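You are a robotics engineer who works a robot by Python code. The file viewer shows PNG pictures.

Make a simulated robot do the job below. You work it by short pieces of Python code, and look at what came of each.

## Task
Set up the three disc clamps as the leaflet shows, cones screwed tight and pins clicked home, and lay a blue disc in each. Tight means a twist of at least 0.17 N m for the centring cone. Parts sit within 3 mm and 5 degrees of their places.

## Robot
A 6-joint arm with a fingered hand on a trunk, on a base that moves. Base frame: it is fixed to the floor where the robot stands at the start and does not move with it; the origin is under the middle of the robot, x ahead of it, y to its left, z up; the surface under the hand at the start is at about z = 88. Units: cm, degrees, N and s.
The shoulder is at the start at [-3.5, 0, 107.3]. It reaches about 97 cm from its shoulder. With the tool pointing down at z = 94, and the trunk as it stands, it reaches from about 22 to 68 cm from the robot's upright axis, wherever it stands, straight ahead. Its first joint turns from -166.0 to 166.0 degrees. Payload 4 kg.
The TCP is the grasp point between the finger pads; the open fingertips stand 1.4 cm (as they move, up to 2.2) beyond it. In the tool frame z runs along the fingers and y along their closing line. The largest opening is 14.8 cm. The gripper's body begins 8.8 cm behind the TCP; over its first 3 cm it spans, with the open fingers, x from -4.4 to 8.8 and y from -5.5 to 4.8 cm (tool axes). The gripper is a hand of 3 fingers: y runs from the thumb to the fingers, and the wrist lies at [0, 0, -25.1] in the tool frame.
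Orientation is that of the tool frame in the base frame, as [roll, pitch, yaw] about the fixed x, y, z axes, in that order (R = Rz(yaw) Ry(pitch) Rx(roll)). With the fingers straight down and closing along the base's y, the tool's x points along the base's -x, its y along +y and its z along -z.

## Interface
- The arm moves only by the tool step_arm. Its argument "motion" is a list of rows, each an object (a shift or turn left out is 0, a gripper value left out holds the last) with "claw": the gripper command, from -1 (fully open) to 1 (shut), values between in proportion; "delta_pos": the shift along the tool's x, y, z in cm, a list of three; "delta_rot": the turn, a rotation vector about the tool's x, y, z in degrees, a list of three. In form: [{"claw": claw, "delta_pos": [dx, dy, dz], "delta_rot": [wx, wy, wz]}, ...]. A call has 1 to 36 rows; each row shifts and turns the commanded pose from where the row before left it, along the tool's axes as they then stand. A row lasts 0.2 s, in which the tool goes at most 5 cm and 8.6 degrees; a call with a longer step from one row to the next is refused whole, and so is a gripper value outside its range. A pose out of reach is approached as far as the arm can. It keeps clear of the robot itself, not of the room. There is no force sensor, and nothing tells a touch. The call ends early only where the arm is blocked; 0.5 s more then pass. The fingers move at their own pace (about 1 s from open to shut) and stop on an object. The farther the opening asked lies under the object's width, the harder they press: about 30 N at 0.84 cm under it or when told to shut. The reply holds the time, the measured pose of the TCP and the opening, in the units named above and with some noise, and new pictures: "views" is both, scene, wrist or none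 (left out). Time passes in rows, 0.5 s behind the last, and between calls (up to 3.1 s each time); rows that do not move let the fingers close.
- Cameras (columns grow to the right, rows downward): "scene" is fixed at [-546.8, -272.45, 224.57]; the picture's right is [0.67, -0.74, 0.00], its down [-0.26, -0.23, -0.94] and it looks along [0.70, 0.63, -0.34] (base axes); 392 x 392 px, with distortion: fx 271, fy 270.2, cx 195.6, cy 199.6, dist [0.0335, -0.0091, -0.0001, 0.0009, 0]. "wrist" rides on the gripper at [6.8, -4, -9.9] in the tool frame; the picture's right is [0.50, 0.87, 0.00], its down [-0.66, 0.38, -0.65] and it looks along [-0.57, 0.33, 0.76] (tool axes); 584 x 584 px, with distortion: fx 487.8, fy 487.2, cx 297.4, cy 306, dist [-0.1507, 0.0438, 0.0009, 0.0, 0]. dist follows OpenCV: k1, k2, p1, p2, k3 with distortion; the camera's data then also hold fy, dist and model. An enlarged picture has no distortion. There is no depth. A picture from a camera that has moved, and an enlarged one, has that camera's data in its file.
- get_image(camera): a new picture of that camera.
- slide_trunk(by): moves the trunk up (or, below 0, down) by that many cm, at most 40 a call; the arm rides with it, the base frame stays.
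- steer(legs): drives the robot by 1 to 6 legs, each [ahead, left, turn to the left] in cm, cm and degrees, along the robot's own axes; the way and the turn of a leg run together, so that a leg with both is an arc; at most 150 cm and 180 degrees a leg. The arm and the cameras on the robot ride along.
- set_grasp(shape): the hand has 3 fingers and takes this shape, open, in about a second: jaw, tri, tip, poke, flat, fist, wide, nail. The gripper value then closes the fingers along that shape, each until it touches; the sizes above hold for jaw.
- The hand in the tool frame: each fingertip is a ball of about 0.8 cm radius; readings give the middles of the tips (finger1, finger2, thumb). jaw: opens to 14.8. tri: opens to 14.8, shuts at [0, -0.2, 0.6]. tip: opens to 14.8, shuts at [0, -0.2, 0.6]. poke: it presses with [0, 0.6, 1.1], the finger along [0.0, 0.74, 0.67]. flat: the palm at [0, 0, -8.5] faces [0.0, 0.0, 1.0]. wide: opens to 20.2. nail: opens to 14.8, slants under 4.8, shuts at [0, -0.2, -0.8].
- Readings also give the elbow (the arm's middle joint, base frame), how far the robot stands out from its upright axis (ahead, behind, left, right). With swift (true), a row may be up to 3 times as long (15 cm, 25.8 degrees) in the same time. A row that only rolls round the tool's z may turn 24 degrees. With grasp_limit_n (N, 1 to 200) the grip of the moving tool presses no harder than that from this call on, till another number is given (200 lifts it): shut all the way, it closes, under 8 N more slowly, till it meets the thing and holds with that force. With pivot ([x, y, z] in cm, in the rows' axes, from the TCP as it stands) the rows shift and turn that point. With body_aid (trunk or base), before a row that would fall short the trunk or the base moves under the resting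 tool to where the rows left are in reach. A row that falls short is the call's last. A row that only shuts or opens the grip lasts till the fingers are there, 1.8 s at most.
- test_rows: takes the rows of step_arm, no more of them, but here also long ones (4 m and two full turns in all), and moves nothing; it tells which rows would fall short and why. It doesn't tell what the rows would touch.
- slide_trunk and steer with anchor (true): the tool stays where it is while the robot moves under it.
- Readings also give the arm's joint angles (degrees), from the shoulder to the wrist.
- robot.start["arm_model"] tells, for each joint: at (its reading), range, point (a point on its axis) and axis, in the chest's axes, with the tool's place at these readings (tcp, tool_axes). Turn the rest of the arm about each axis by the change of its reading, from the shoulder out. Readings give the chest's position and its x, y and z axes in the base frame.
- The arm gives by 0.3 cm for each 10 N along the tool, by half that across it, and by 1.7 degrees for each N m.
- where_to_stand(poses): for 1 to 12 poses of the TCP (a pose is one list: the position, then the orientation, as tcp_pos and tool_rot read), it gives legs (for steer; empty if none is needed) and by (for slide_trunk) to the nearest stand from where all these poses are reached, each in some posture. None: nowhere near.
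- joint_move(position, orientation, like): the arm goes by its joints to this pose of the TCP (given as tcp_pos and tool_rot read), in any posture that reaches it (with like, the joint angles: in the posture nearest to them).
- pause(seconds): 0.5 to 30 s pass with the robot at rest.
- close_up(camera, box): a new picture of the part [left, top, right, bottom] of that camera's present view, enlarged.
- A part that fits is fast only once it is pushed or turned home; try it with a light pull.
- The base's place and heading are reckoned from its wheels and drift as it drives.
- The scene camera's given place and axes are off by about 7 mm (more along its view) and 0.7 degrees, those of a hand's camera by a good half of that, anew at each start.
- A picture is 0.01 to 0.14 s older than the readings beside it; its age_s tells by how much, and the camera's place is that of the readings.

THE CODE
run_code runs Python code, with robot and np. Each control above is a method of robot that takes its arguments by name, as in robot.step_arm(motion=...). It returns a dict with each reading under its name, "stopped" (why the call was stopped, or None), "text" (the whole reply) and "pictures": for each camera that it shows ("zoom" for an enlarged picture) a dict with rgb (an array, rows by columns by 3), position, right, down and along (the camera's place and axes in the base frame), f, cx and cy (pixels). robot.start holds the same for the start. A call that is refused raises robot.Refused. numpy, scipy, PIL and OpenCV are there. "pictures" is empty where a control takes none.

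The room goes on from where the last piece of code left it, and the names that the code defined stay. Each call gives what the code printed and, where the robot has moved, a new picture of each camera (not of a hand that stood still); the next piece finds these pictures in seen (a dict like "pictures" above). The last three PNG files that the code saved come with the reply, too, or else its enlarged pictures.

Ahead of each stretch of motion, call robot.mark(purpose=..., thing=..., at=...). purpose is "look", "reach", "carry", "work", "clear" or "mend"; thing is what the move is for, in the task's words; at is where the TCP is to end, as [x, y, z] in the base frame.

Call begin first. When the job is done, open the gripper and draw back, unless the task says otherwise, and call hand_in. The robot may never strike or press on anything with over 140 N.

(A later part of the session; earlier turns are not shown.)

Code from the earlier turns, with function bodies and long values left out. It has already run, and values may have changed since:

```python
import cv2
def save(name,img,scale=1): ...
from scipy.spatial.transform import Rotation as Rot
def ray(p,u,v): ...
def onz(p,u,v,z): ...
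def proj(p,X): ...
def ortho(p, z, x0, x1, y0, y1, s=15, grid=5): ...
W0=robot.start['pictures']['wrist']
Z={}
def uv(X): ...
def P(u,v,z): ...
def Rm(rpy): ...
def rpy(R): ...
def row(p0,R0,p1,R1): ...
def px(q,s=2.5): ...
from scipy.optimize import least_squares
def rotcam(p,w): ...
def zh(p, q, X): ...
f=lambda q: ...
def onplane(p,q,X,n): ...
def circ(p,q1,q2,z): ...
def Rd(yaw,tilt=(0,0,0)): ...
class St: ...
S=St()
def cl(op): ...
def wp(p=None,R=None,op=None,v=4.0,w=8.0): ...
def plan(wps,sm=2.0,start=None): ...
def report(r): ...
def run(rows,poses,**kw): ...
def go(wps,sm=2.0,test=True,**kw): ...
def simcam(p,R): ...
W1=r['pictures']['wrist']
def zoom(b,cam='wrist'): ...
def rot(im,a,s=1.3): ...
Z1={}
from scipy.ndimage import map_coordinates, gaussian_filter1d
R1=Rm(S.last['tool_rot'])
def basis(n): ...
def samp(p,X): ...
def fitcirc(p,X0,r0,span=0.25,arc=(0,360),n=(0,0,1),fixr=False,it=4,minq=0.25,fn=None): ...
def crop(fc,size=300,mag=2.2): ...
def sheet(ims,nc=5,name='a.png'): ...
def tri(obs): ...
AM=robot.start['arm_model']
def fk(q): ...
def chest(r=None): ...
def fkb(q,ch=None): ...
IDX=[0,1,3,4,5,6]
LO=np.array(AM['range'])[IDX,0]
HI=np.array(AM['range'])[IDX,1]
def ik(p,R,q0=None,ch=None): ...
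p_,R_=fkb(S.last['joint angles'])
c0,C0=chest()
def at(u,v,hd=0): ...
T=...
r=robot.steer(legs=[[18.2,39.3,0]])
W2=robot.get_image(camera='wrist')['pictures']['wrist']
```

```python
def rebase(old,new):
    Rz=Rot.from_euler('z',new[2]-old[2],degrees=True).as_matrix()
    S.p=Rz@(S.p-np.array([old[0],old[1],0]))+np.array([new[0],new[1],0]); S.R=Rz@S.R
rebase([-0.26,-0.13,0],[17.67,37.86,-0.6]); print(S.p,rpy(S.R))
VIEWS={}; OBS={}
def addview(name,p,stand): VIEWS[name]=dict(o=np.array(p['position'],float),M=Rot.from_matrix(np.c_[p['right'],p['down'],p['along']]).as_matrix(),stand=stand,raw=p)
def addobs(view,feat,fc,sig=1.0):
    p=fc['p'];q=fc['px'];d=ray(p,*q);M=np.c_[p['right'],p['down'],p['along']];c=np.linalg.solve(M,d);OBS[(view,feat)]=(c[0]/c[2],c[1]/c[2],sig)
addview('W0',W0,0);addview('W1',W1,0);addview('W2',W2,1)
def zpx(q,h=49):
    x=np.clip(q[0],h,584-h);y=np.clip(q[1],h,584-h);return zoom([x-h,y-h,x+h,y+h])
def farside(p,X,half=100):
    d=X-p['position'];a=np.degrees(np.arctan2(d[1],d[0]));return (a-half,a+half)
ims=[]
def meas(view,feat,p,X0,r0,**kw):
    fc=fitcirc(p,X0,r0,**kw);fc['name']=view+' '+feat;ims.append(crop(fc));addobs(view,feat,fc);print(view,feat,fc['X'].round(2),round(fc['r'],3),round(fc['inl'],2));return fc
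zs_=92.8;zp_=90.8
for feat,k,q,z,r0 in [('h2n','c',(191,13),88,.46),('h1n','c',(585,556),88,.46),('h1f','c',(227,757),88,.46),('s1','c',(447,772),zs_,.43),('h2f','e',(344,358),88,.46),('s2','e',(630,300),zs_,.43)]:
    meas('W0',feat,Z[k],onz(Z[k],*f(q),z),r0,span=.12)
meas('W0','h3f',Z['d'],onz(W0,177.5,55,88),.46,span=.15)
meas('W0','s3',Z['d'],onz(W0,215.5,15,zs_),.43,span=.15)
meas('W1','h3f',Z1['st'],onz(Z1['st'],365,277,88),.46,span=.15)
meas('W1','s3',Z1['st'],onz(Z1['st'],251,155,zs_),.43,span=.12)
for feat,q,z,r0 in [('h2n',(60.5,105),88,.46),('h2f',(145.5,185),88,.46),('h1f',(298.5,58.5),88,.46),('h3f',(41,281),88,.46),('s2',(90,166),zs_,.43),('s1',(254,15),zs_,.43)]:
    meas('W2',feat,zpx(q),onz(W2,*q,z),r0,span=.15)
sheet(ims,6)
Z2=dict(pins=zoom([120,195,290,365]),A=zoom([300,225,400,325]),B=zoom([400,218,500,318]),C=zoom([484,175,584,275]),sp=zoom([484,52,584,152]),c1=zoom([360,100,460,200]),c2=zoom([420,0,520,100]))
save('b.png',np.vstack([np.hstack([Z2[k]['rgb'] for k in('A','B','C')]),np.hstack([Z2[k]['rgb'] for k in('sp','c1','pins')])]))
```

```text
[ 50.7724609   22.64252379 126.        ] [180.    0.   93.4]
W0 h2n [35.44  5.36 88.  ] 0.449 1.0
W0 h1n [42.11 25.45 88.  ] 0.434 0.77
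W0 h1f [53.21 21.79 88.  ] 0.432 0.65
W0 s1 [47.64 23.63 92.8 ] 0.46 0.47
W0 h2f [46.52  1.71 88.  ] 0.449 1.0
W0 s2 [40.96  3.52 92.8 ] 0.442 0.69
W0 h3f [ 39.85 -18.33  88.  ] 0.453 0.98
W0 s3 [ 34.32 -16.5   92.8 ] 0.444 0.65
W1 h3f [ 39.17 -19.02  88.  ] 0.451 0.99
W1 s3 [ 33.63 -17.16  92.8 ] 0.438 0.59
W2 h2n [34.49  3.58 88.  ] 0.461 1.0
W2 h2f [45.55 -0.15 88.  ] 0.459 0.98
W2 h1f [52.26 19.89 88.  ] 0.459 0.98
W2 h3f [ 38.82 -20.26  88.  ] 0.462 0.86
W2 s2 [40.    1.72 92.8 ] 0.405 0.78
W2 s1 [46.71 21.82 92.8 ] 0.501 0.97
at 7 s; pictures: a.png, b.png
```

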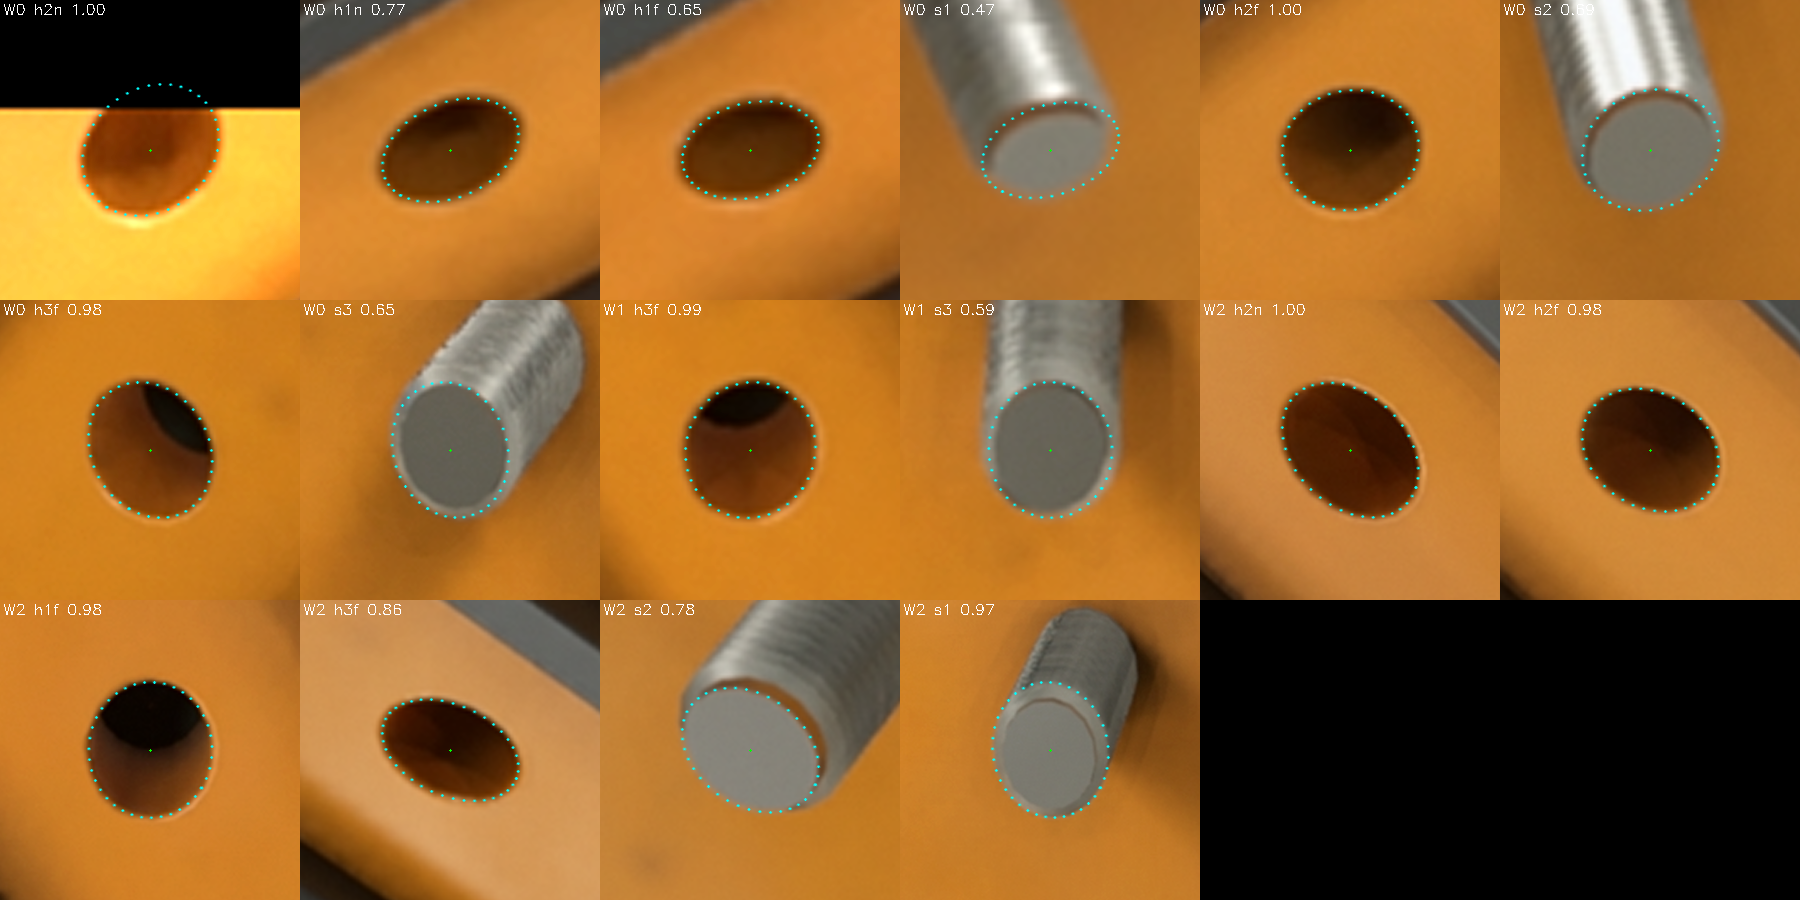

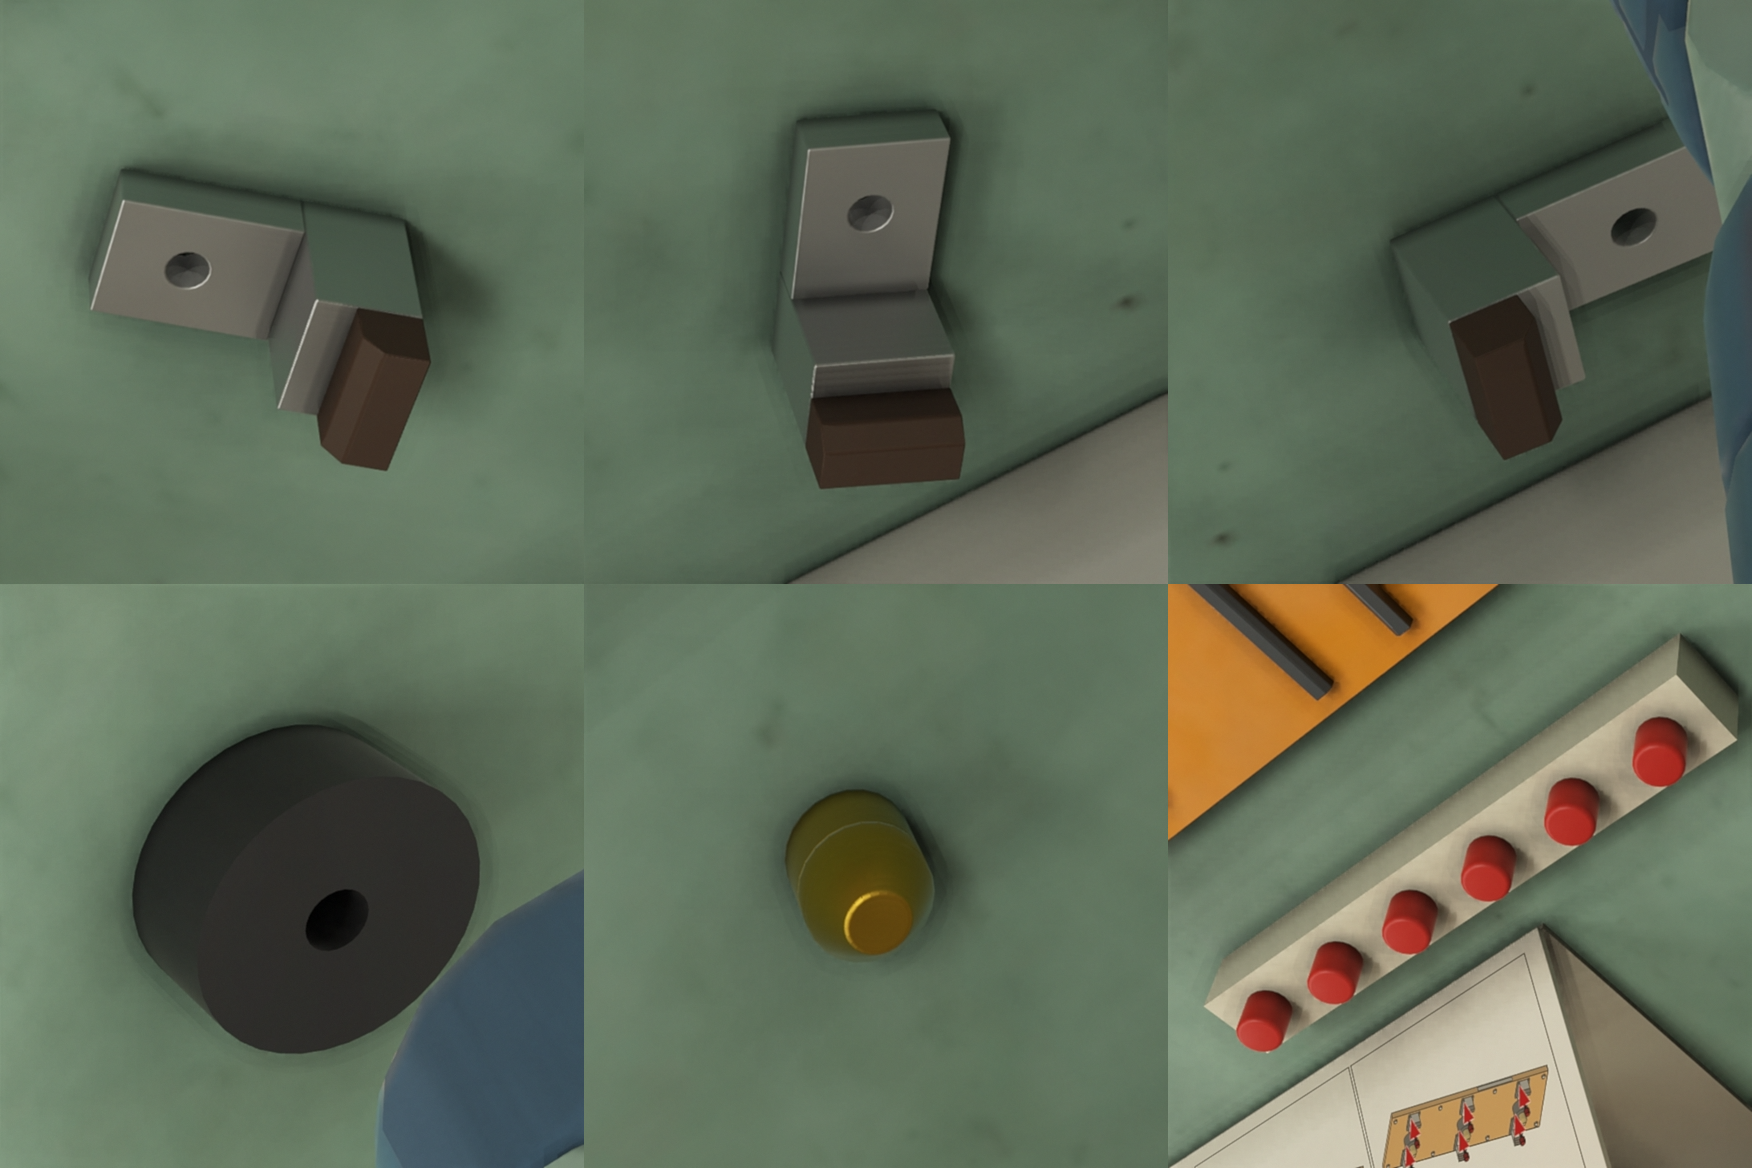

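```python
def fitface(p,X0,r0,n=(0,0,1),thr=7,rel=0.35):
    a,b=basis(n);X=np.array(X0,float)
    for k in range(3):
        ang=np.radians(np.arange(0,360,3.));D=np.outer(np.cos(ang),a)+np.outer(np.sin(ang),b)
        rr=np.linspace(0,r0*1.5,121);I=samp(p,X+D[:,None,:]*rr[None,:,None]);ok=~np.isnan(I).any((1,2));I=np.nan_to_num(I)
        I=gaussian_filter1d(I,1.2,axis=1);c=np.median(I[ok][:,:35].reshape(-1,3),0);E=np.linalg.norm(I-c,axis=2)
        e=np.zeros(len(ang))
        for i in range(len(ang)):
            j=np.argmax((E[i]>thr)&(rr>r0*.55))
            if j==0: ok[i]=False;continue
            pk=E[i,j:j+int(0.05/(rr[1]))+1].max();t=max(thr,pk*0.5);j=j+np.argmax(E[i,j:]>=t)
            e[i]=np.interp(t,[E[i,j-1],E[i,j]],[rr[j-1],rr[j]])
        q=np.c_[np.cos(ang)*e,np.sin(ang)*e][ok];res=lambda t:np.hypot(q[:,0]-t[0],q[:,1]-t[1])-t[2]
        s=least_squares(res,[0,0,r0],loss='soft_l1',f_scale=0.02); s=least_squares(res,s.x,loss='cauchy',f_scale=0.01)
        X=X+s.x[0]*a+s.x[1]*b
    return dict(X=X,r=s.x[2],inl=float(np.mean(np.abs(s.fun)<0.02)),n=n,p=p,px=proj(p,X)[0])
def measf(view,feat,p,X0,r0,sig=1.5,**kw):
    fc=fitface(p,X0,r0,**kw);fc['name']=view+' '+feat;ims.append(crop(fc));addobs(view,feat,fc,sig);print(view,feat,fc['X'].round(2),round(fc['r'],3),round(fc['inl'],2));return fc
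ims=[]
measf('W0','s1',Z['c'],[47.64,23.66,zs_],.4);measf('W0','s2',Z['e'],[40.96,3.52,zs_],.4);measf('W0','s3',Z['d'],[34.32,-16.5,zs_],.4)
measf('W1','s3',Z1['st'],[33.63,-17.16,zs_],.4)
measf('W2','s2',zpx((90,166)),[40,1.72,zs_],.4);measf('W2','s1',zpx((254,15)),[46.71,21.82,zs_],.4)
zj=87.4
meas('W0','jA',Z['a'],onz(Z['a'],*f((285,207)),zj),.47,span=.12);meas('W0','jB',Z['a'],onz(Z['a'],*f((475,601)),zj),.47,span=.12)
meas('W0','jD',Z['b'],onz(Z['b'],*f((418,504)),zj),.47,span=.15);meas('W0','jE',Z['b'],onz(Z['b'],*f((168,588)),zj),.47,span=.15)
meas('W0','sp1',Z['b'],onz(Z['b'],*f((288,392)),89.9),.56,span=.15);meas('W0','sp2',Z['b'],onz(Z['b'],*f((743,432)),89.9),.56,span=.15)
meas('W2','jA',Z2['A'],onz(Z2['A'],188,270,zj),.47,span=.12);meas('W2','jB',Z2['B'],onz(Z2['B'],286,213,zj),.47,span=.12);meas('W2','jC',Z2['C'],onz(Z2['C'],465,226,zj),.47,span=.12)
meas('W2','sp1',Z2['sp'],onz(Z2['sp'],337,336,89.9),.56,span=.12)
sheet(ims,6)
CAM0=np.array([6.8,-3.93,-9.9]); 
_r=np.array([.5,np.sqrt(3)/2,0]);_a=np.array([-.6547*np.sqrt(3)/2,.6547*.5,.7559]);_a/=np.linalg.norm(_a);CAMR0=np.c_[_r,np.cross(_a,_r),_a]
B=St(); B.he=np.zeros(6); B.g=np.array([21.1,5.83,4.8,88.0]); B.st={0:np.array([41,3.5,-18.3]),1:np.array([40,1.7,-18.3])}; B.pts={}; B.dv={}
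def Rz(a): return Rot.from_euler('z',a,degrees=True).as_matrix()
def platept(n,g=None):
    g=B.g if g is None else g
    if n[0]=='s' and n[1] in '123' and len(n)==2: return np.array([0,(2-int(n[1]))*g[0],g[2]])
    if n[0]=='h' and n[1] in '123': return np.array([g[1]*(1 if n[2]=='f' else -1),(2-int(n[1]))*g[0],0])
def toW(X,stand=None,st=None,g=None):
    st=B.st[S.stand if stand is None else stand] if st is None else st; g=B.g if g is None else g
    return np.array(X)@Rz(st[2]).T+np.array([st[0],st[1],g[3]])
def toP(X,stand=None):
    st=B.st[S.stand if stand is None else stand];return (np.array(X)-np.array([st[0],st[1],B.g[3]]))@Rz(st[2])
def camtrue(o,M,he=None,dv=None):
    he=B.he if he is None else he
    Rt=M@CAMR0.T; o2=o+Rt@he[:3]; M2=M@Rot.from_rotvec(np.radians(he[3:])).as_matrix()
    if dv is not None:
        o2=o2+dv[:3];M2=Rot.from_rotvec(np.radians(dv[3:])).as_matrix()@M2
    return o2,M2
def cal(p,view=None):
    q=dict(p);M=Rot.from_matrix(np.c_[p['right'],p['down'],p['along']]).as_matrix()
    o,M=camtrue(np.array(p['position']),M,dv=B.dv.get(view));q['position']=o;q['right'],q['down'],q['along']=M.T;return q
SP,SR=0.06,0.08
ZPRI={'j':('zj',-0.6),'sp':('zsp',1.9),'c':('zc',1.7),'p':('zp',2.8)}
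B.zc={k:v for k,v in ZPRI.values()}
def zcls(n):
    for k in('sp','j','c','p'):
        if n.startswith(k): return ZPRI[k][0]
def bundle(verbose=True):
    vs=[v for v in VIEWS if any(k[0]==v for k in OBS)];fs=sorted({k[1] for k in OBS if platept(k[1]) is None});sts=sorted(B.st);zk=sorted(B.zc)
    for n in fs:
        if n not in B.pts:
            v=[k[0] for k in OBS if k[1]==n][-1];o,M=camtrue(VIEWS[v]['o'],VIEWS[v]['M']);d=M@np.r_[OBS[(v,n)][:2],1];z=B.g[3]+B.zc[zcls(n)]
            B.pts[n]=toP(o+d*(z-o[2])/d[2],VIEWS[v]['stand'])
    x0=np.r_[B.he,B.g,[B.zc[k] for k in zk],np.concatenate([B.st[s] for s in sts]),np.concatenate([B.pts[n][:2] for n in fs]+[[]]),np.concatenate([B.dv.get(v,np.zeros(6)) for v in vs])]
    def un(x):
        i=10+len(zk);zc=dict(zip(zk,x[10:i]));st={s:x[i+3*k:i+3*k+3] for k,s in enumerate(sts)};i+=3*len(sts)
        pts={n:np.r_[x[i+2*k:i+2*k+2],zc[zcls(n)]] for k,n in enumerate(fs)};i+=2*len(fs)
        return x[:6],x[6:10],zc,st,pts,{v:x[i+6*k:i+6*k+6] for k,v in enumerate(vs)}
    byv={v:[k[1] for k in OBS if k[0]==v] for v in vs};keys=[(v,n) for v in vs for n in byv[v]]
    def res(x):
        he,g,zc,st,pts,dv=un(x);out=[]
        for v in vs:
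            o,M=camtrue(VIEWS[v]['o'],VIEWS[v]['M'],he,dv[v]);X=toW(np.array([pts[n] if n in pts else platept(n,g) for n in byv[v]]),st=st[VIEWS[v]['stand']],g=g)
            c=(X-o)@M;ob=np.array([OBS[(v,n)] for n in byv[v]]);sg=np.hypot(0.0002,0.008/c[:,2])*ob[:,2]
            out.append(((c[:,:2]/c[:,2:]-ob[:,:2])/sg[:,None]).ravel())
        out+=[np.r_[dv[v][:3]/SP,dv[v][3:]/SR] for v in vs]+[he[:3]/.3,he[3:]/.35,[(g[3]-88)/1.5],[(zc[k]-z)/1.5 for k,z in ZPRI.values()]]
        return np.concatenate(out)
    s=least_squares(res,x0,loss='soft_l1',f_scale=2.5,x_scale='jac')
    B.he,B.g,B.zc,B.st,B.pts,B.dv=un(s.x);sd=un(np.sqrt(np.abs(np.diag(np.linalg.pinv(s.jac.T@s.jac)))))
    e=s.fun[:2*len(keys)].reshape(-1,2)
    print('he',B.he.round(3),'sd',sd[0].round(3));print('g',B.g.round(3),'sd',sd[1].round(3),{k:round(v,2) for k,v in B.zc.items()});print('stand',B.st[S.stand].round(3),sd[3][S.stand].round(3),'rms',np.sqrt((e**2).mean()).round(2),[(k,x.round(1)) for k,x in zip(keys,e) if np.abs(x).max()>3])
    if verbose:
        for v in vs[-verbose:]: print(v,B.dv[v].round(3))
S.stand=1
bundle(3)
for n,X in B.pts.items(): print(n,X.round(2),toW(X).round(2))
```

```text
W0 s1 [47.66 23.64 92.8 ] 0.345 0.69
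W0 s2 [40.98  3.54 92.8 ] 0.385 0.9
W0 s3 [ 34.29 -16.49  92.8 ] 0.407 1.0
W1 s3 [ 33.62 -17.17  92.8 ] 0.402 0.78
W2 s2 [40.    1.72 92.8 ] 0.392 1.0
W2 s1 [46.71 21.78 92.8 ] 0.396 0.89
W0 jA [70.52  3.1  87.4 ] 0.452 0.88
W0 jB [80.92 13.35 87.4 ] 0.45 0.62
W0 jD [81.68 44.85 87.4 ] 0.412 0.38
W0 jE [92.86 39.68 87.4 ] 0.392 0.47
W0 sp1 [74.82 31.99 89.9 ] 0.515 0.67
W0 sp2 [68.17 49.05 89.9 ] 0.515 0.58
W2 jA [69.65  1.31 87.4 ] 0.47 0.99
W2 jB [80.   11.53 87.4 ] 0.47 0.99
W2 jC [87.41 23.77 87.4 ] 0.462 1.0
W2 sp1 [73.9  30.23 89.9 ] 0.549 1.0
he [ 0.52   0.136  0.001  0.258  0.023 -0.022] sd [0.119 0.092 0.296 0.069 0.232 0.267]
g [21.059  5.82   4.811 88.024] sd [0.419 0.116 0.098 0.927] {'zc': np.float64(1.7), 'zj': np.float64(-0.83), 'zp': np.float64(2.8), 'zsp': np.float64(1.6)}
stand [ 40.013   2.531 -18.505] [0.238 0.481 0.358] rms 0.18 []
W0 [-0.011 -0.006  0.019  0.006 -0.028  0.003]
W1 [ 0.011  0.006 -0.005  0.008 -0.006 -0.001]
W2 [-0.    -0.    -0.015  0.03   0.021 -0.   ]
jA [28.22  8.96 -0.83] [69.62  2.07 87.2 ]
jB [34.81 21.93 -0.83] [79.98 12.28 87.2 ]
jC [37.97 35.91 -0.83] [87.41 24.53 87.2 ]
jD [25.55 51.93 -0.83] [80.72 43.66 87.2 ]
jE [37.75 50.5  -0.83] [91.84 38.44 87.2 ]
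sp1 [23.19 37.76  1.6 ] [73.99 30.98 89.62]
sp2 [11.49 51.84  1.6 ] [67.37 48.05 89.62]
at 7 s; pictures: a.png
```

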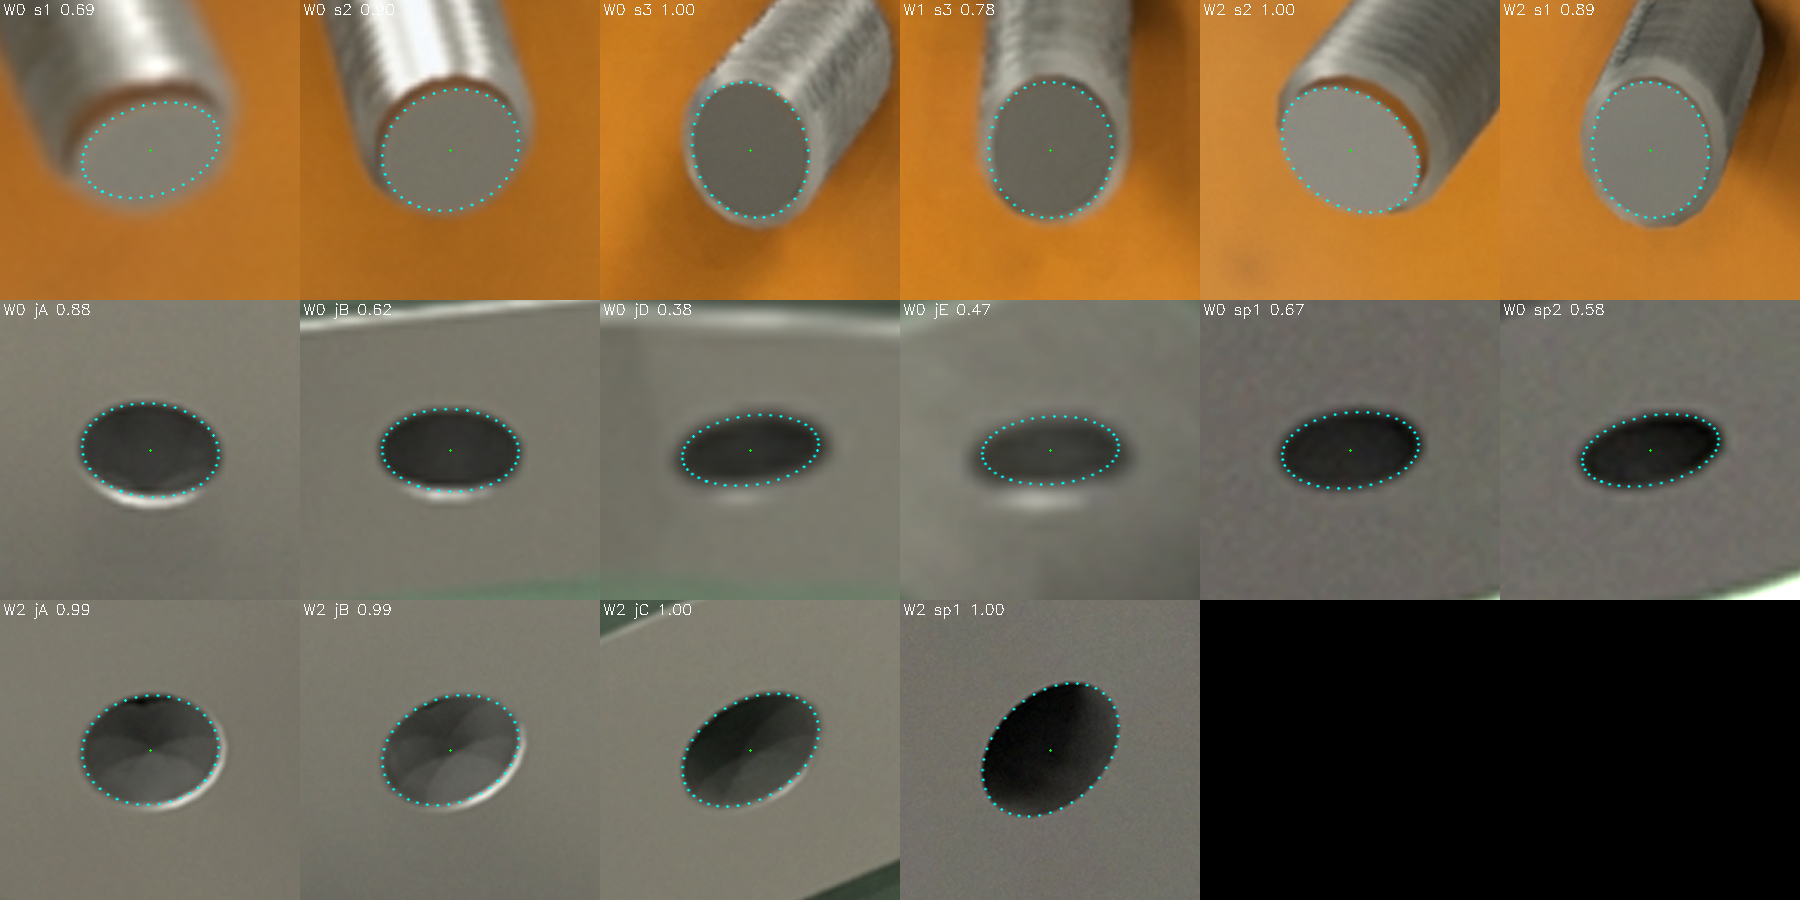

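```python
X=toW(B.pts['sp1'])
robot.mark(purpose='reach',thing='spacer',at=[X[0],X[1],88.8])
r=go([wp([X[0],X[1],101],Rd(135),op=8.5)],views='wrist')
print(r['fingertips'],r['chest position'],r['robot x, y, heading'])
W3=r['pictures']['wrist'];addview('W3',W3,1)
def tcpcam(p):
    M=Rot.from_matrix(np.c_[p['right'],p['down'],p['along']]).as_matrix();Rt=M@CAMR0.T;return np.array(p['position'])-Rt@CAM0,Rt
a,b=tcpcam(W3);print(a,rpy(b),S.p); a,b=fkb(r['joint angles']);print(a,rpy(b))
```

```text
t 9.8 tcp [73.63, 30.89, 100.78] [-179.7, 0.0, 135.4] err [-0.36 -0.09 -0.22] [-0.21  0.21  0.4 ] open 8.23 j [6.6, 28.6, 0.0, 71.9, 0.9, 69.9, -52.7]  
[[4.08, 2.35, 0.63], [-4.07, 2.45, 0.63], [-0.01, -5.0, 0.57]] [11.23, 37.89, 107.82] [17.68, 37.88, -0.6]
[ 73.58454241  30.88197711 100.94306768] [-1.79646543e+02 -1.08647879e-01  1.35389914e+02] [ 73.99115688  30.97687227 101.        ]
[ 73.66961523  30.86346132 100.94584072] [-1.79757789e+02  1.15618673e-01  1.35439542e+02]
at 10 s; pictures: scene, wrist
```

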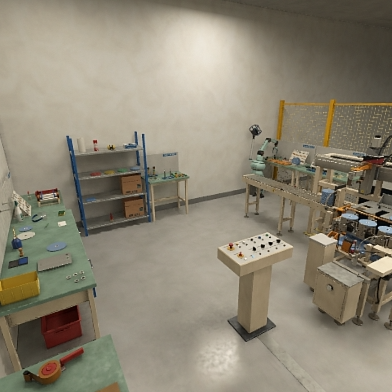

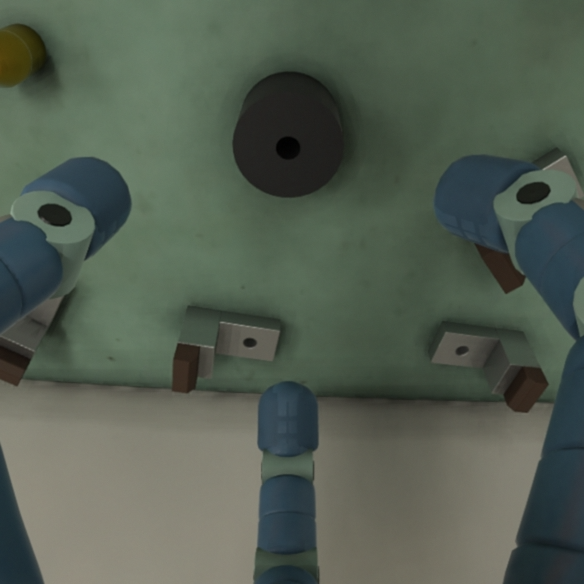

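```python
def zat(X,p,rad=1.5,hmin=49):
    pc=cal(p);q=proj(pc,X)[0];h=int(max(hmin,rad*488/((np.array(X)-pc['position'])@pc['along'])));return zpx(q,min(h,291))
def featW(n):
    X=platept(n);return toW(B.pts[n] if X is None else X)
RAD=dict(h=.46,s=.395,j=.47,sp=.55)
def addobs(view,feat,fc,sig=1.0):
    p=fc['p'];q=fc['px'];OBS[(view,feat)]=((q[0]-p['cx'])/p['f'],(q[1]-p['cy'])/p.get('fy',p['f']),sig)
def obs(view,names,span=.2,guess={}):
    p=VIEWS[view]['raw']
    for n in names:
        X=guess[n] if n in guess else featW(n); z=cal(zat(X,p))
        try:
            if n[0]=='s' and n[1]!='p': fc=measf(view,n,z,X,RAD['s'])
            else: fc=meas(view,n,z,X,RAD['sp' if n[:2]=='sp' else n[0]],span=span)
            if fc['inl']<0.55: OBS.pop((view,n)); print('  dropped')
        except Exception as e: print(n,'failed',e)
ims=[];c3=cal(W3)
obs('W3',['sp1','jC','jE'],guess=dict(sp1=onz(c3,288,148,89.62),jC=onz(c3,250,342,87.2),jE=onz(c3,462,350,87.2)))
for k in [('W0','jD'),('W0','jE'),('W0','sp2'),('W0','sp1'),('W0','jB'),('W0','s1')]: OBS[k]=OBS[k][:2]+(2.5,)
bundle(4); sheet(ims)
for n,X in B.pts.items(): print(n,X.round(2),toW(X).round(2))
Z3=dict(C=zoom([160,285,290,415]),E=zoom([420,300,555,435]),sp=zoom([218,62,358,202]),D=zoom([450,140,584,300]),f=zoom([0,140,150,290]),f2=zoom([215,370,365,520]))
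save('b.png',np.vstack([np.hstack([Z3[k]['rgb'] for k in('C','E','sp')]),np.hstack([cv2.resize(Z3[k]['rgb'],(584,584)) for k in('D','f','f2')])]))
```

```text
W3 sp1 [74.   30.68 89.62] 0.563 1.0
W3 jC [87.6  24.22 87.2 ] 0.469 1.0
W3 jE [92.08 38.36 87.2 ] 0.47 0.94
he [ 0.515  0.208  0.019  0.24  -0.239  0.289] sd [0.075 0.077 0.295 0.07  0.163 0.179]
g [20.876  5.768  4.763 88.434] sd [0.074 0.021 0.028 0.326] {'zc': np.float64(1.7), 'zj': np.float64(-0.81), 'zp': np.float64(2.8), 'zsp': np.float64(1.64)}
stand [ 40.02    2.761 -18.847] [0.163 0.16  0.232] rms 0.25 []
W0 [ 0.001 -0.014  0.04   0.013 -0.048  0.002]
W1 [-0.001  0.014 -0.007  0.018  0.009 -0.004]
W2 [ 0.018 -0.026 -0.019  0.019  0.006  0.063]
W3 [-0.018  0.026 -0.014  0.009  0.018 -0.084]
jA [27.97  8.88 -0.81] [69.36  2.13 87.63]
jB [34.5  21.74 -0.81] [79.7  12.19 87.63]
jC [37.64 35.59 -0.81] [87.14 24.29 87.63]
jD [25.34 51.51 -0.81] [80.64 43.32 87.63]
jE [37.44 50.14 -0.81] [91.65 38.12 87.63]
sp1 [22.96 37.41  1.64] [73.83 30.75 90.08]
sp2 [11.37 51.33  1.64] [67.36 47.67 90.08]
at 10 s; pictures: a.png, b.png
```

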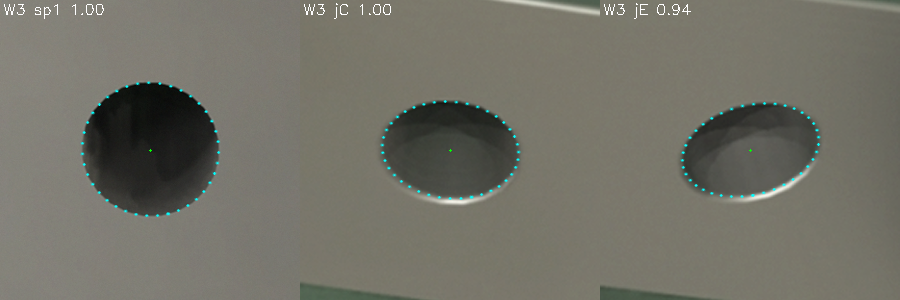

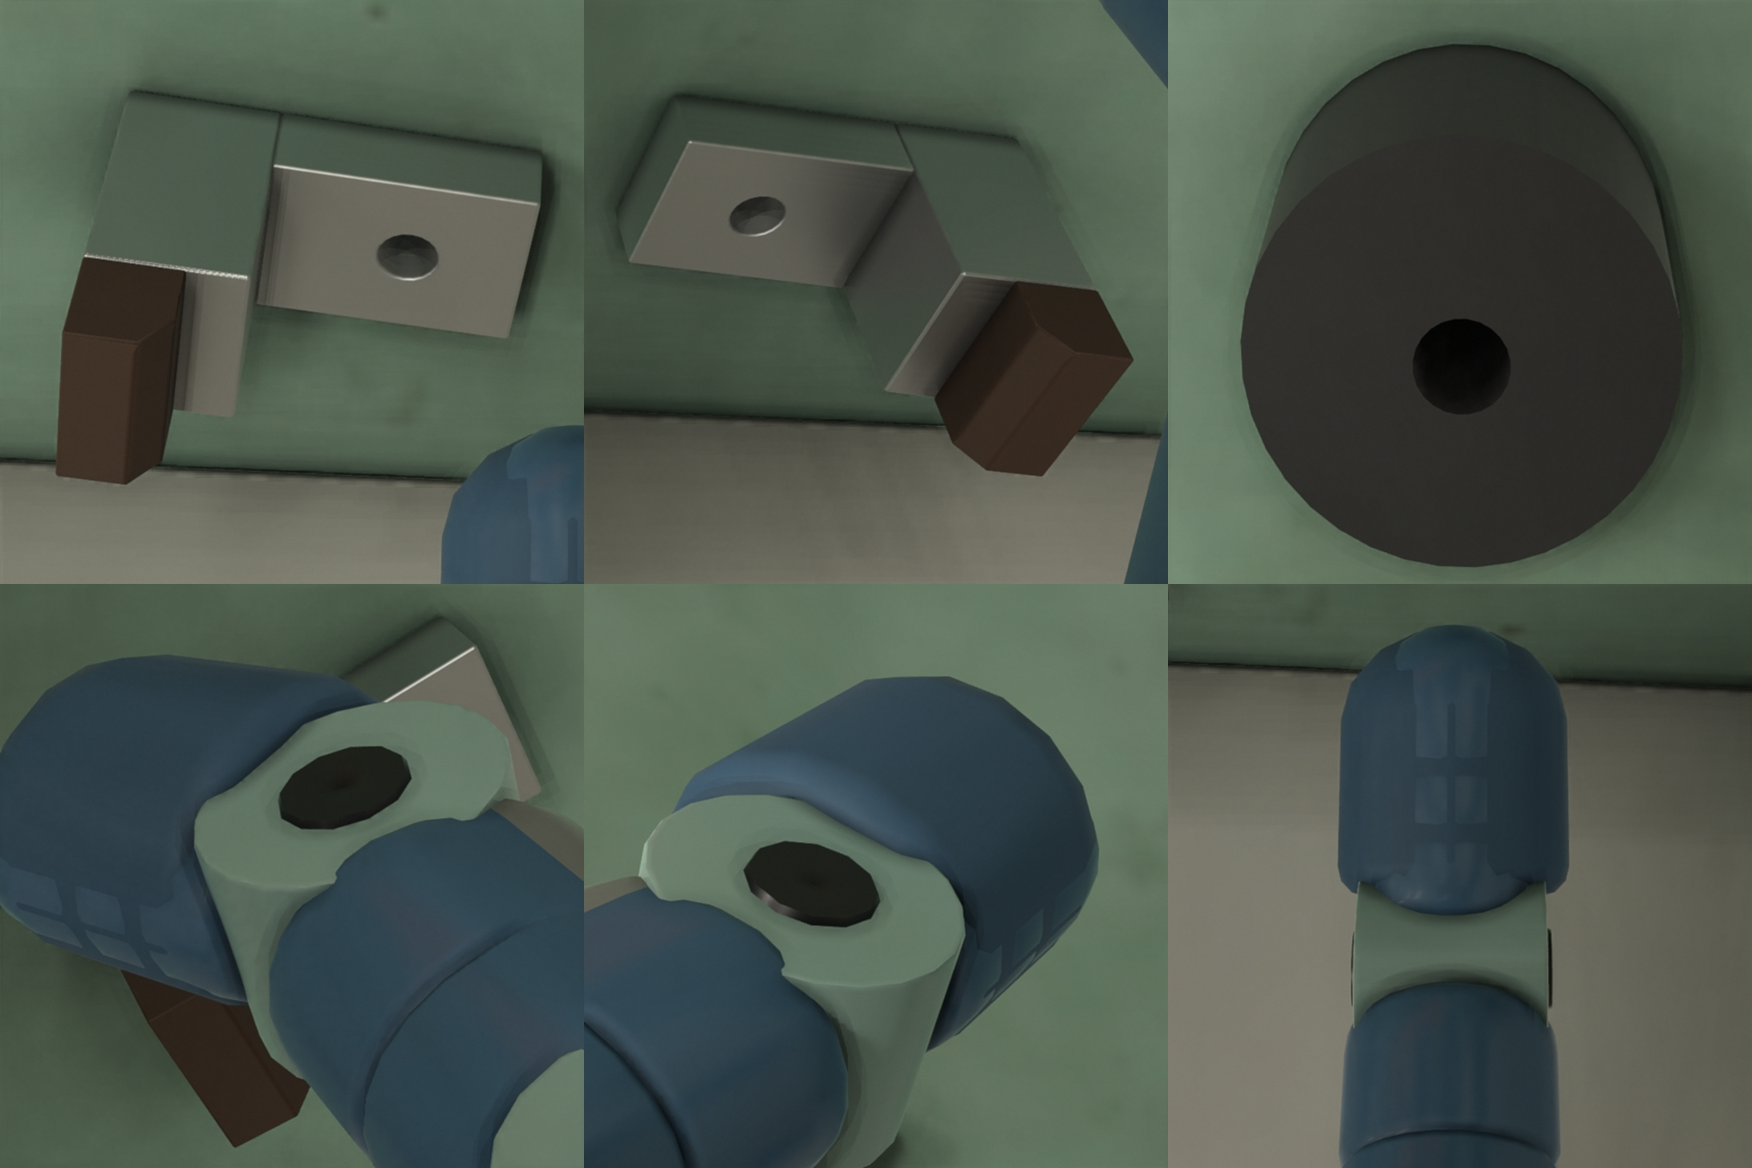

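```python
def toolcam(p,he=None):
    q=dict(p);he=B.he if he is None else he
    q['position']=CAM0+he[:3];q['right'],q['down'],q['along']=(CAMR0@Rot.from_rotvec(np.radians(he[3:])).as_matrix()).T;return q
def tipedge(p,T):
    pt=toolcam(p);T=np.array(T);n=T-pt['position'];dist=np.linalg.norm(n);n/=dist;a,b=basis(n)
    zz=np.array([0,0,1.]);a0=np.degrees(np.arctan2(zz@b,zz@a))
    fc=fitcirc(pt,T,0.8,span=.4,arc=(a0-75,a0+75),n=n,fn=lambda I:(I[...,1]-I[...,2])/(I.sum(-1)+1),it=3)
    return fc
ims=[];TE=[]
tips3=np.array([[4.08, 2.35, 0.63], [-4.07, 2.45, 0.63], [-0.01, -5.0, 0.57]])
for T in tips3:
    pt=toolcam(W3);q=proj(pt,T)[0];z=zpx(q,75);fc=tipedge(z,T);ims.append(crop(fc));print(T,fc['X'].round(3),round(fc['r'],3),fc['inl']);TE.append((T,fc))
for Wk in (W0,W1,W2):
    T=np.array([-7.15, 4.01, 0.63]);fc=tipedge(Wk,T);ims.append(crop(fc));print(T,fc['X'].round(3),round(fc['r'],3),fc['inl']);TE.append((T,fc))
sheet(ims,3)
def res(x):
    he=B.he.copy();he[:3]=x[:3];out=[]
    for T,fc in TE:
        d=fc['E']-fc['p']['position'];d/=np.linalg.norm(d,axis=1)[:,None]
        out.append(np.linalg.norm(np.cross(T-CAM0-he[:3],d),axis=1)-x[3])
    return np.concatenate(out)
s=least_squares(res,np.r_[B.he[:3],.8],loss='cauchy',f_scale=.02);print(s.x,np.median(np.abs(s.fun)))
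```

```text
[4.08 2.35 0.63] [4.676 2.895 0.498] 1.136 0.7291666666666666
[-4.07  2.45  0.63] [-4.437  2.602  0.144] 1.058 0.94
[-0.01 -5.    0.57] [-0.045 -5.46   0.489] 1.071 0.98
[-7.15  4.01  0.63] [-7.292  4.203  0.293] 1.031 0.68
[-7.15  4.01  0.63] [-7.286  4.185  0.314] 0.996 0.78
[-7.15  4.01  0.63] [-7.264  4.192  0.34 ] 0.979 0.88
[-0.17752336  0.4784826   0.89969294  0.93053302] 0.028103075567576685
at 10 s; pictures: a.png
```

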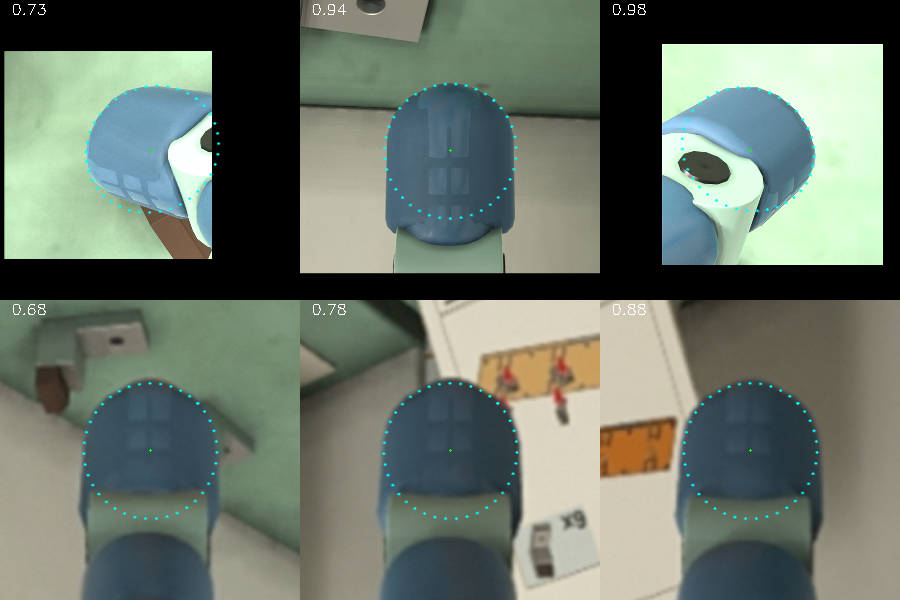

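```python
def res(x):
    out=[]
    for T,fc in TE:
        d=fc['E']-fc['p']['position'];d/=np.linalg.norm(d,axis=1)[:,None]
        C=T.copy();C[:2]*=1+x[3]/np.linalg.norm(T[:2]);C[2]=T[2]+0.8-x[4]
        out.append(np.linalg.norm(np.cross(C-CAM0-x[:3],d),axis=1)-x[4])
    return np.concatenate(out)
s=least_squares(res,np.r_[B.he[:3],.2,1.0],loss='cauchy',f_scale=.02);print(s.x,np.median(np.abs(s.fun)))
def est(r=None):
    r=r or S.last
    a=[np.array(r['tcp_pos'])];Rs=[Rm(r['tool_rot'])]
    p=r['pictures'].get('wrist') if r.get('pictures') else None
    if p is not None: x,R=tcpcam(p);a.append(x);Rs.append(R)
    x,R=fkb(r['joint angles'],chest(r));a.append(x);Rs.append(R)
    return np.mean(a,0),Rot.from_matrix(np.array(Rs)).mean().as_matrix()
pe,Re=est();print(pe-S.p,np.degrees(Rot.from_matrix(Re@S.R.T).as_rotvec()))
```

```text
[ 0.71198131 -0.01066736 -0.45887924  0.82529006  1.08599585] 0.021615594628752177
[-0.36310433 -0.0983928  -0.11036387] [-0.21348493  0.20870028  0.40984786]
at 10 s; pictures: none, as the robot has not moved
```

```python
S.Ep=pe-S.p; S.Er=Rot.from_matrix(Re@S.R.T).as_rotvec()
def aim(p=None,R=None,op=None,v=4.0,w=8.0):
    return wp(None if p is None else np.array(p,float)-S.Ep,None if R is None else Rot.from_rotvec(-S.Er).as_matrix()@R,op,v,w)
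def upd(k=0.7,r=None):
    pe,Re=est(r);dp=pe-S.p;dr=Rot.from_matrix(Re@S.R.T).as_rotvec()
    print(' est',pe.round(2),rpy(Re).round(2),'resid',(dp-S.Ep).round(2),np.degrees(dr-S.Er).round(2))
    S.Ep=S.Ep+k*(dp-S.Ep);S.Er=S.Er+k*(dr-S.Er);return pe,Re
def grip(op,n=None,views='wrist'):
    kw={} if n is None else dict(grasp_limit_n=n)
    c=1.0 if op is None else cl(op)
    r=robot.step_arm(motion=[dict(claw=c)],views=views,**kw);S.claw=c;report(r);print(' tips',r['fingertips']);return r
X=featW('sp1')
r=go([aim([X[0],X[1],92.5],Rd(135),op=7.5),aim([X[0],X[1],89.2],Rd(135),op=6.8,v=2)],views='none');upd()
r=grip(None,20);upd()
W4=r['pictures']['wrist']
```

```text
t 11.5 tcp [73.72, 30.86, 89.21] [179.8, 0.0, 134.9] err [-0.47  0.01 -0.1 ] [-0.07  0.07  0.31] open 6.77 j [6.7, 35.8, 0.0, 79.4, 1.5, 55.1, -52.8]  
 est [73.68 30.78 89.19] [ 1.7984e+02 -1.0000e-02  1.3490e+02] resid [-0.15  0.03 -0.01] [ 0.12 -0.11 -0.1 ]
t 13.1 tcp [73.73, 30.85, 89.19] [179.8, 0.0, 134.9] err [-0.46  0.   -0.12] [-0.07  0.07  0.31] open 4.46 j [6.7, 35.8, 0.0, 79.4, 1.5, 55.1, -52.8]  
 tips [[2.46, 1.53, 0.46], [-2.6, 1.49, 0.51], [0.03, -2.73, 0.54]]
 est [73.7  30.76 89.17] [1.7981e+02 1.0000e-02 1.3489e+02] resid [-0.03 -0.01 -0.02] [ 0.04 -0.06 -0.04]
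at 13 s; pictures: scene, wrist
```

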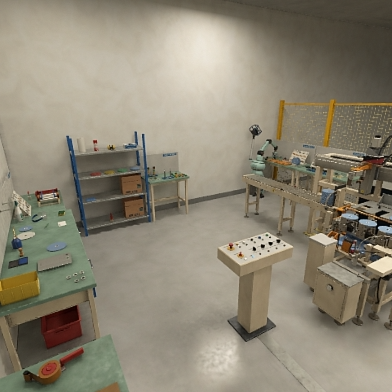

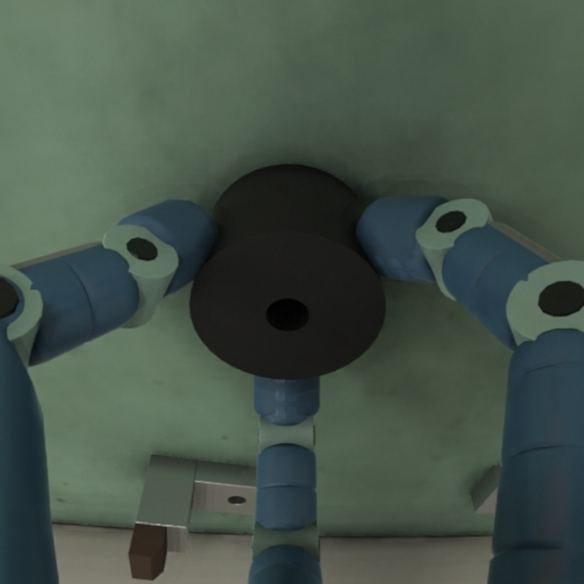

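```python
ims=[]
z=cal(Z3['sp'],'W3');X=featW('sp1')
fc=fitcirc(z,X,2.44,span=.2,arc=farside(z,X,100));ims.append(crop(fc,400,1.3));print(fc['X'],fc['r'],fc['inl']);RSP=fc['r']
a0,a1=farside(z,X,70)
fc=fitcirc(z,X-[0,0,3.5],RSP,span=.2,arc=(a0+180,a1+180),fixr=True);ims.append(crop(fc,400,1.3));print(fc['X'],'height',X[2]-zh(z,fc['px'],X))
def inhand_spacer():
    z=toolcam(zoom([170,150,410,390]));out=[]
    X=onz(toolcam(S.last['pictures']['wrist']),287,314,-0.85)
    h=fitcirc(z,X,.55,span=.25);a0,a1=farside(z,X,80)
    o=fitcirc(z,h['X'],RSP,span=.3,arc=(a0,a1)); o2=fitcirc(z,h['X'],RSP,span=.3)
    c=z['position'];k=RSP/np.median(np.linalg.norm(o['E']-h['X'],axis=1));T=c+(h['X']-c)*k
    b=fitcirc(z,T+[0,0,HSP],RSP,span=.2,arc=(a0+200,a1+160),fixr=True)
    for f_ in(h,o2,b): ims.append(crop(f_,400,1.3))
    print('hole',h['X'].round(3),round(h['r'],3),h['inl'],'outer',o2['X'].round(3),round(o2['r'],3),o2['inl'],'top',T.round(3),'bottom',b['X'].round(3),b['inl'])
    return T,b['X']
HSP=X[2]-zh(z,fc['px'],X)
T,Bt=inhand_spacer();sheet(ims)
t4=toolcam(W4)
for n,q in [('dist',(142,248)),('mid',(0,297))]: print('thumb',n,onplane(t4,q,np.array([.9,0,0]),np.array([1.,0,0])).round(2))
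nn=np.array([.5,-.866,0]);rr_=np.array([.866,.5,0])
for n,q in [('dist',(451,222)),('mid',(562,298))]:
    X_=onplane(t4,q,nn*.9,nn);print('f1',n,round(X_@rr_,2),round(X_[2],2))
t3=toolcam(W3);print(onplane(t3,(54,215),np.array([.9,0,0]),np.array([1.,0,0])).round(2))
```

```text
[73.82550204 30.74388267 90.07764419] 2.470885006609383 1.0
[73.81222186 30.74474547 86.57764419] height 3.5414744156956743
hole [ 0.188  0.05  -0.85 ] 0.539 1.0 outer [ 0.192  0.046 -0.85 ] 2.433 0.978494623655914 top [ 0.07   0.113 -0.7  ] bottom [0.08  0.101 2.842] 0.9736842105263158
thumb dist [ 0.9  -3.77 -1.57]
thumb mid [ 0.9  -5.53 -4.2 ]
f1 dist 4.62 -1.31
f1 mid 5.67 -4.38
[ 0.9  -5.61 -1.7 ]
at 13 s; pictures: a.png
```

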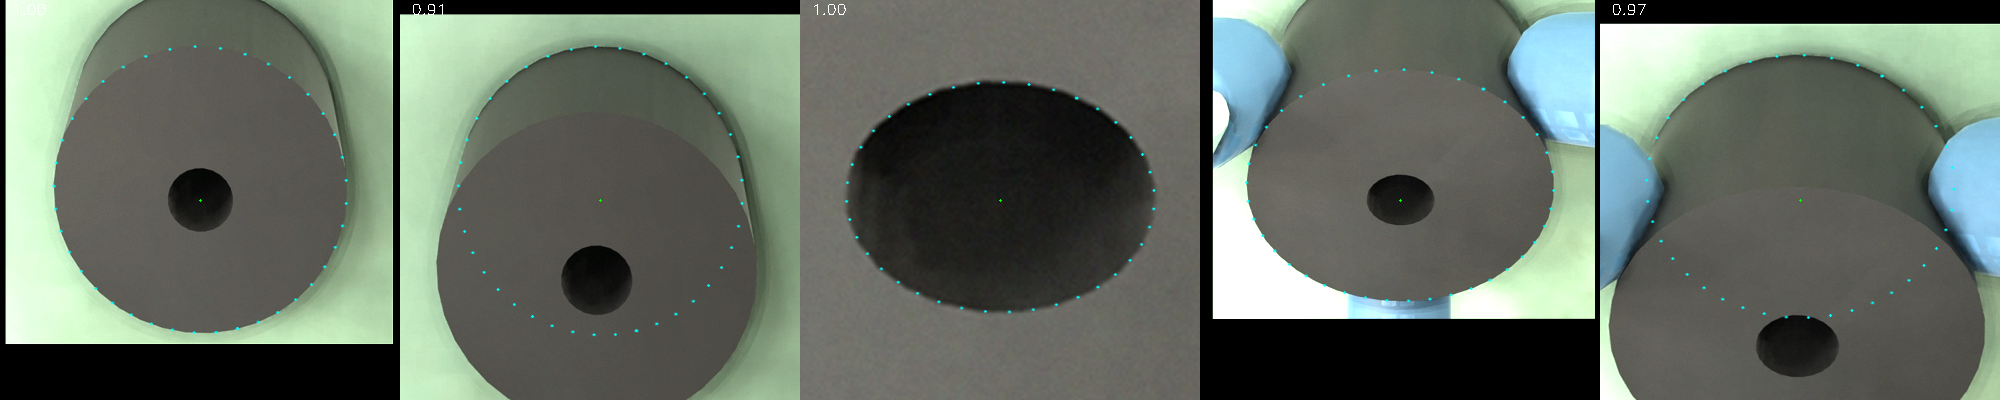

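```python
addview('W4',W4,1);ims=[];obs('W4',['jC']);bundle(2)
X=featW('s2')
robot.mark(purpose='carry',thing='spacer',at=[X[0],X[1],91.2])
pe,_=est()
r=go([aim([pe[0],pe[1],95],v=3),aim([60,19,100],Rd(95)),aim([X[0],X[1],97.3],Rd(41))],views='wrist');upd()
W5=r['pictures']['wrist'];addview('W5',W5,1)
```

```text
W4 jC [86.85 24.4  87.63] 0.337 0.66
he [ 0.497  0.197  0.015  0.246 -0.22   0.278] sd [0.074 0.076 0.294 0.069 0.156 0.173]
g [20.933  5.784  4.777 88.314] sd [0.056 0.016 0.026 0.311] {'zc': np.float64(1.7), 'zj': np.float64(-0.82), 'zp': np.float64(2.8), 'zsp': np.float64(1.65)}
stand [ 39.97    2.662 -18.833] [0.156 0.138 0.219] rms 0.26 []
W3 [-0.016  0.03  -0.045  0.024  0.049 -0.083]
W4 [ 0.019  0.     0.034 -0.009 -0.029  0.005]
t 16.7 tcp [40.28, 2.61, 97.44] [179.8, -0.3, 40.8] err [-0.18 -0.13  0.01] [-0.06 -0.27  0.11] open 4.45 j [56.5, 12.1, 0.0, 112.3, 10.9, 50.6, -14.2]  
 est [40.32  2.53 97.43] [179.82  -0.33  40.76] resid [ 0.35 -0.14  0.13] [ 0.08 -0.37 -0.25]
at 17 s; pictures: scene, wrist, 091_zoom.png
```

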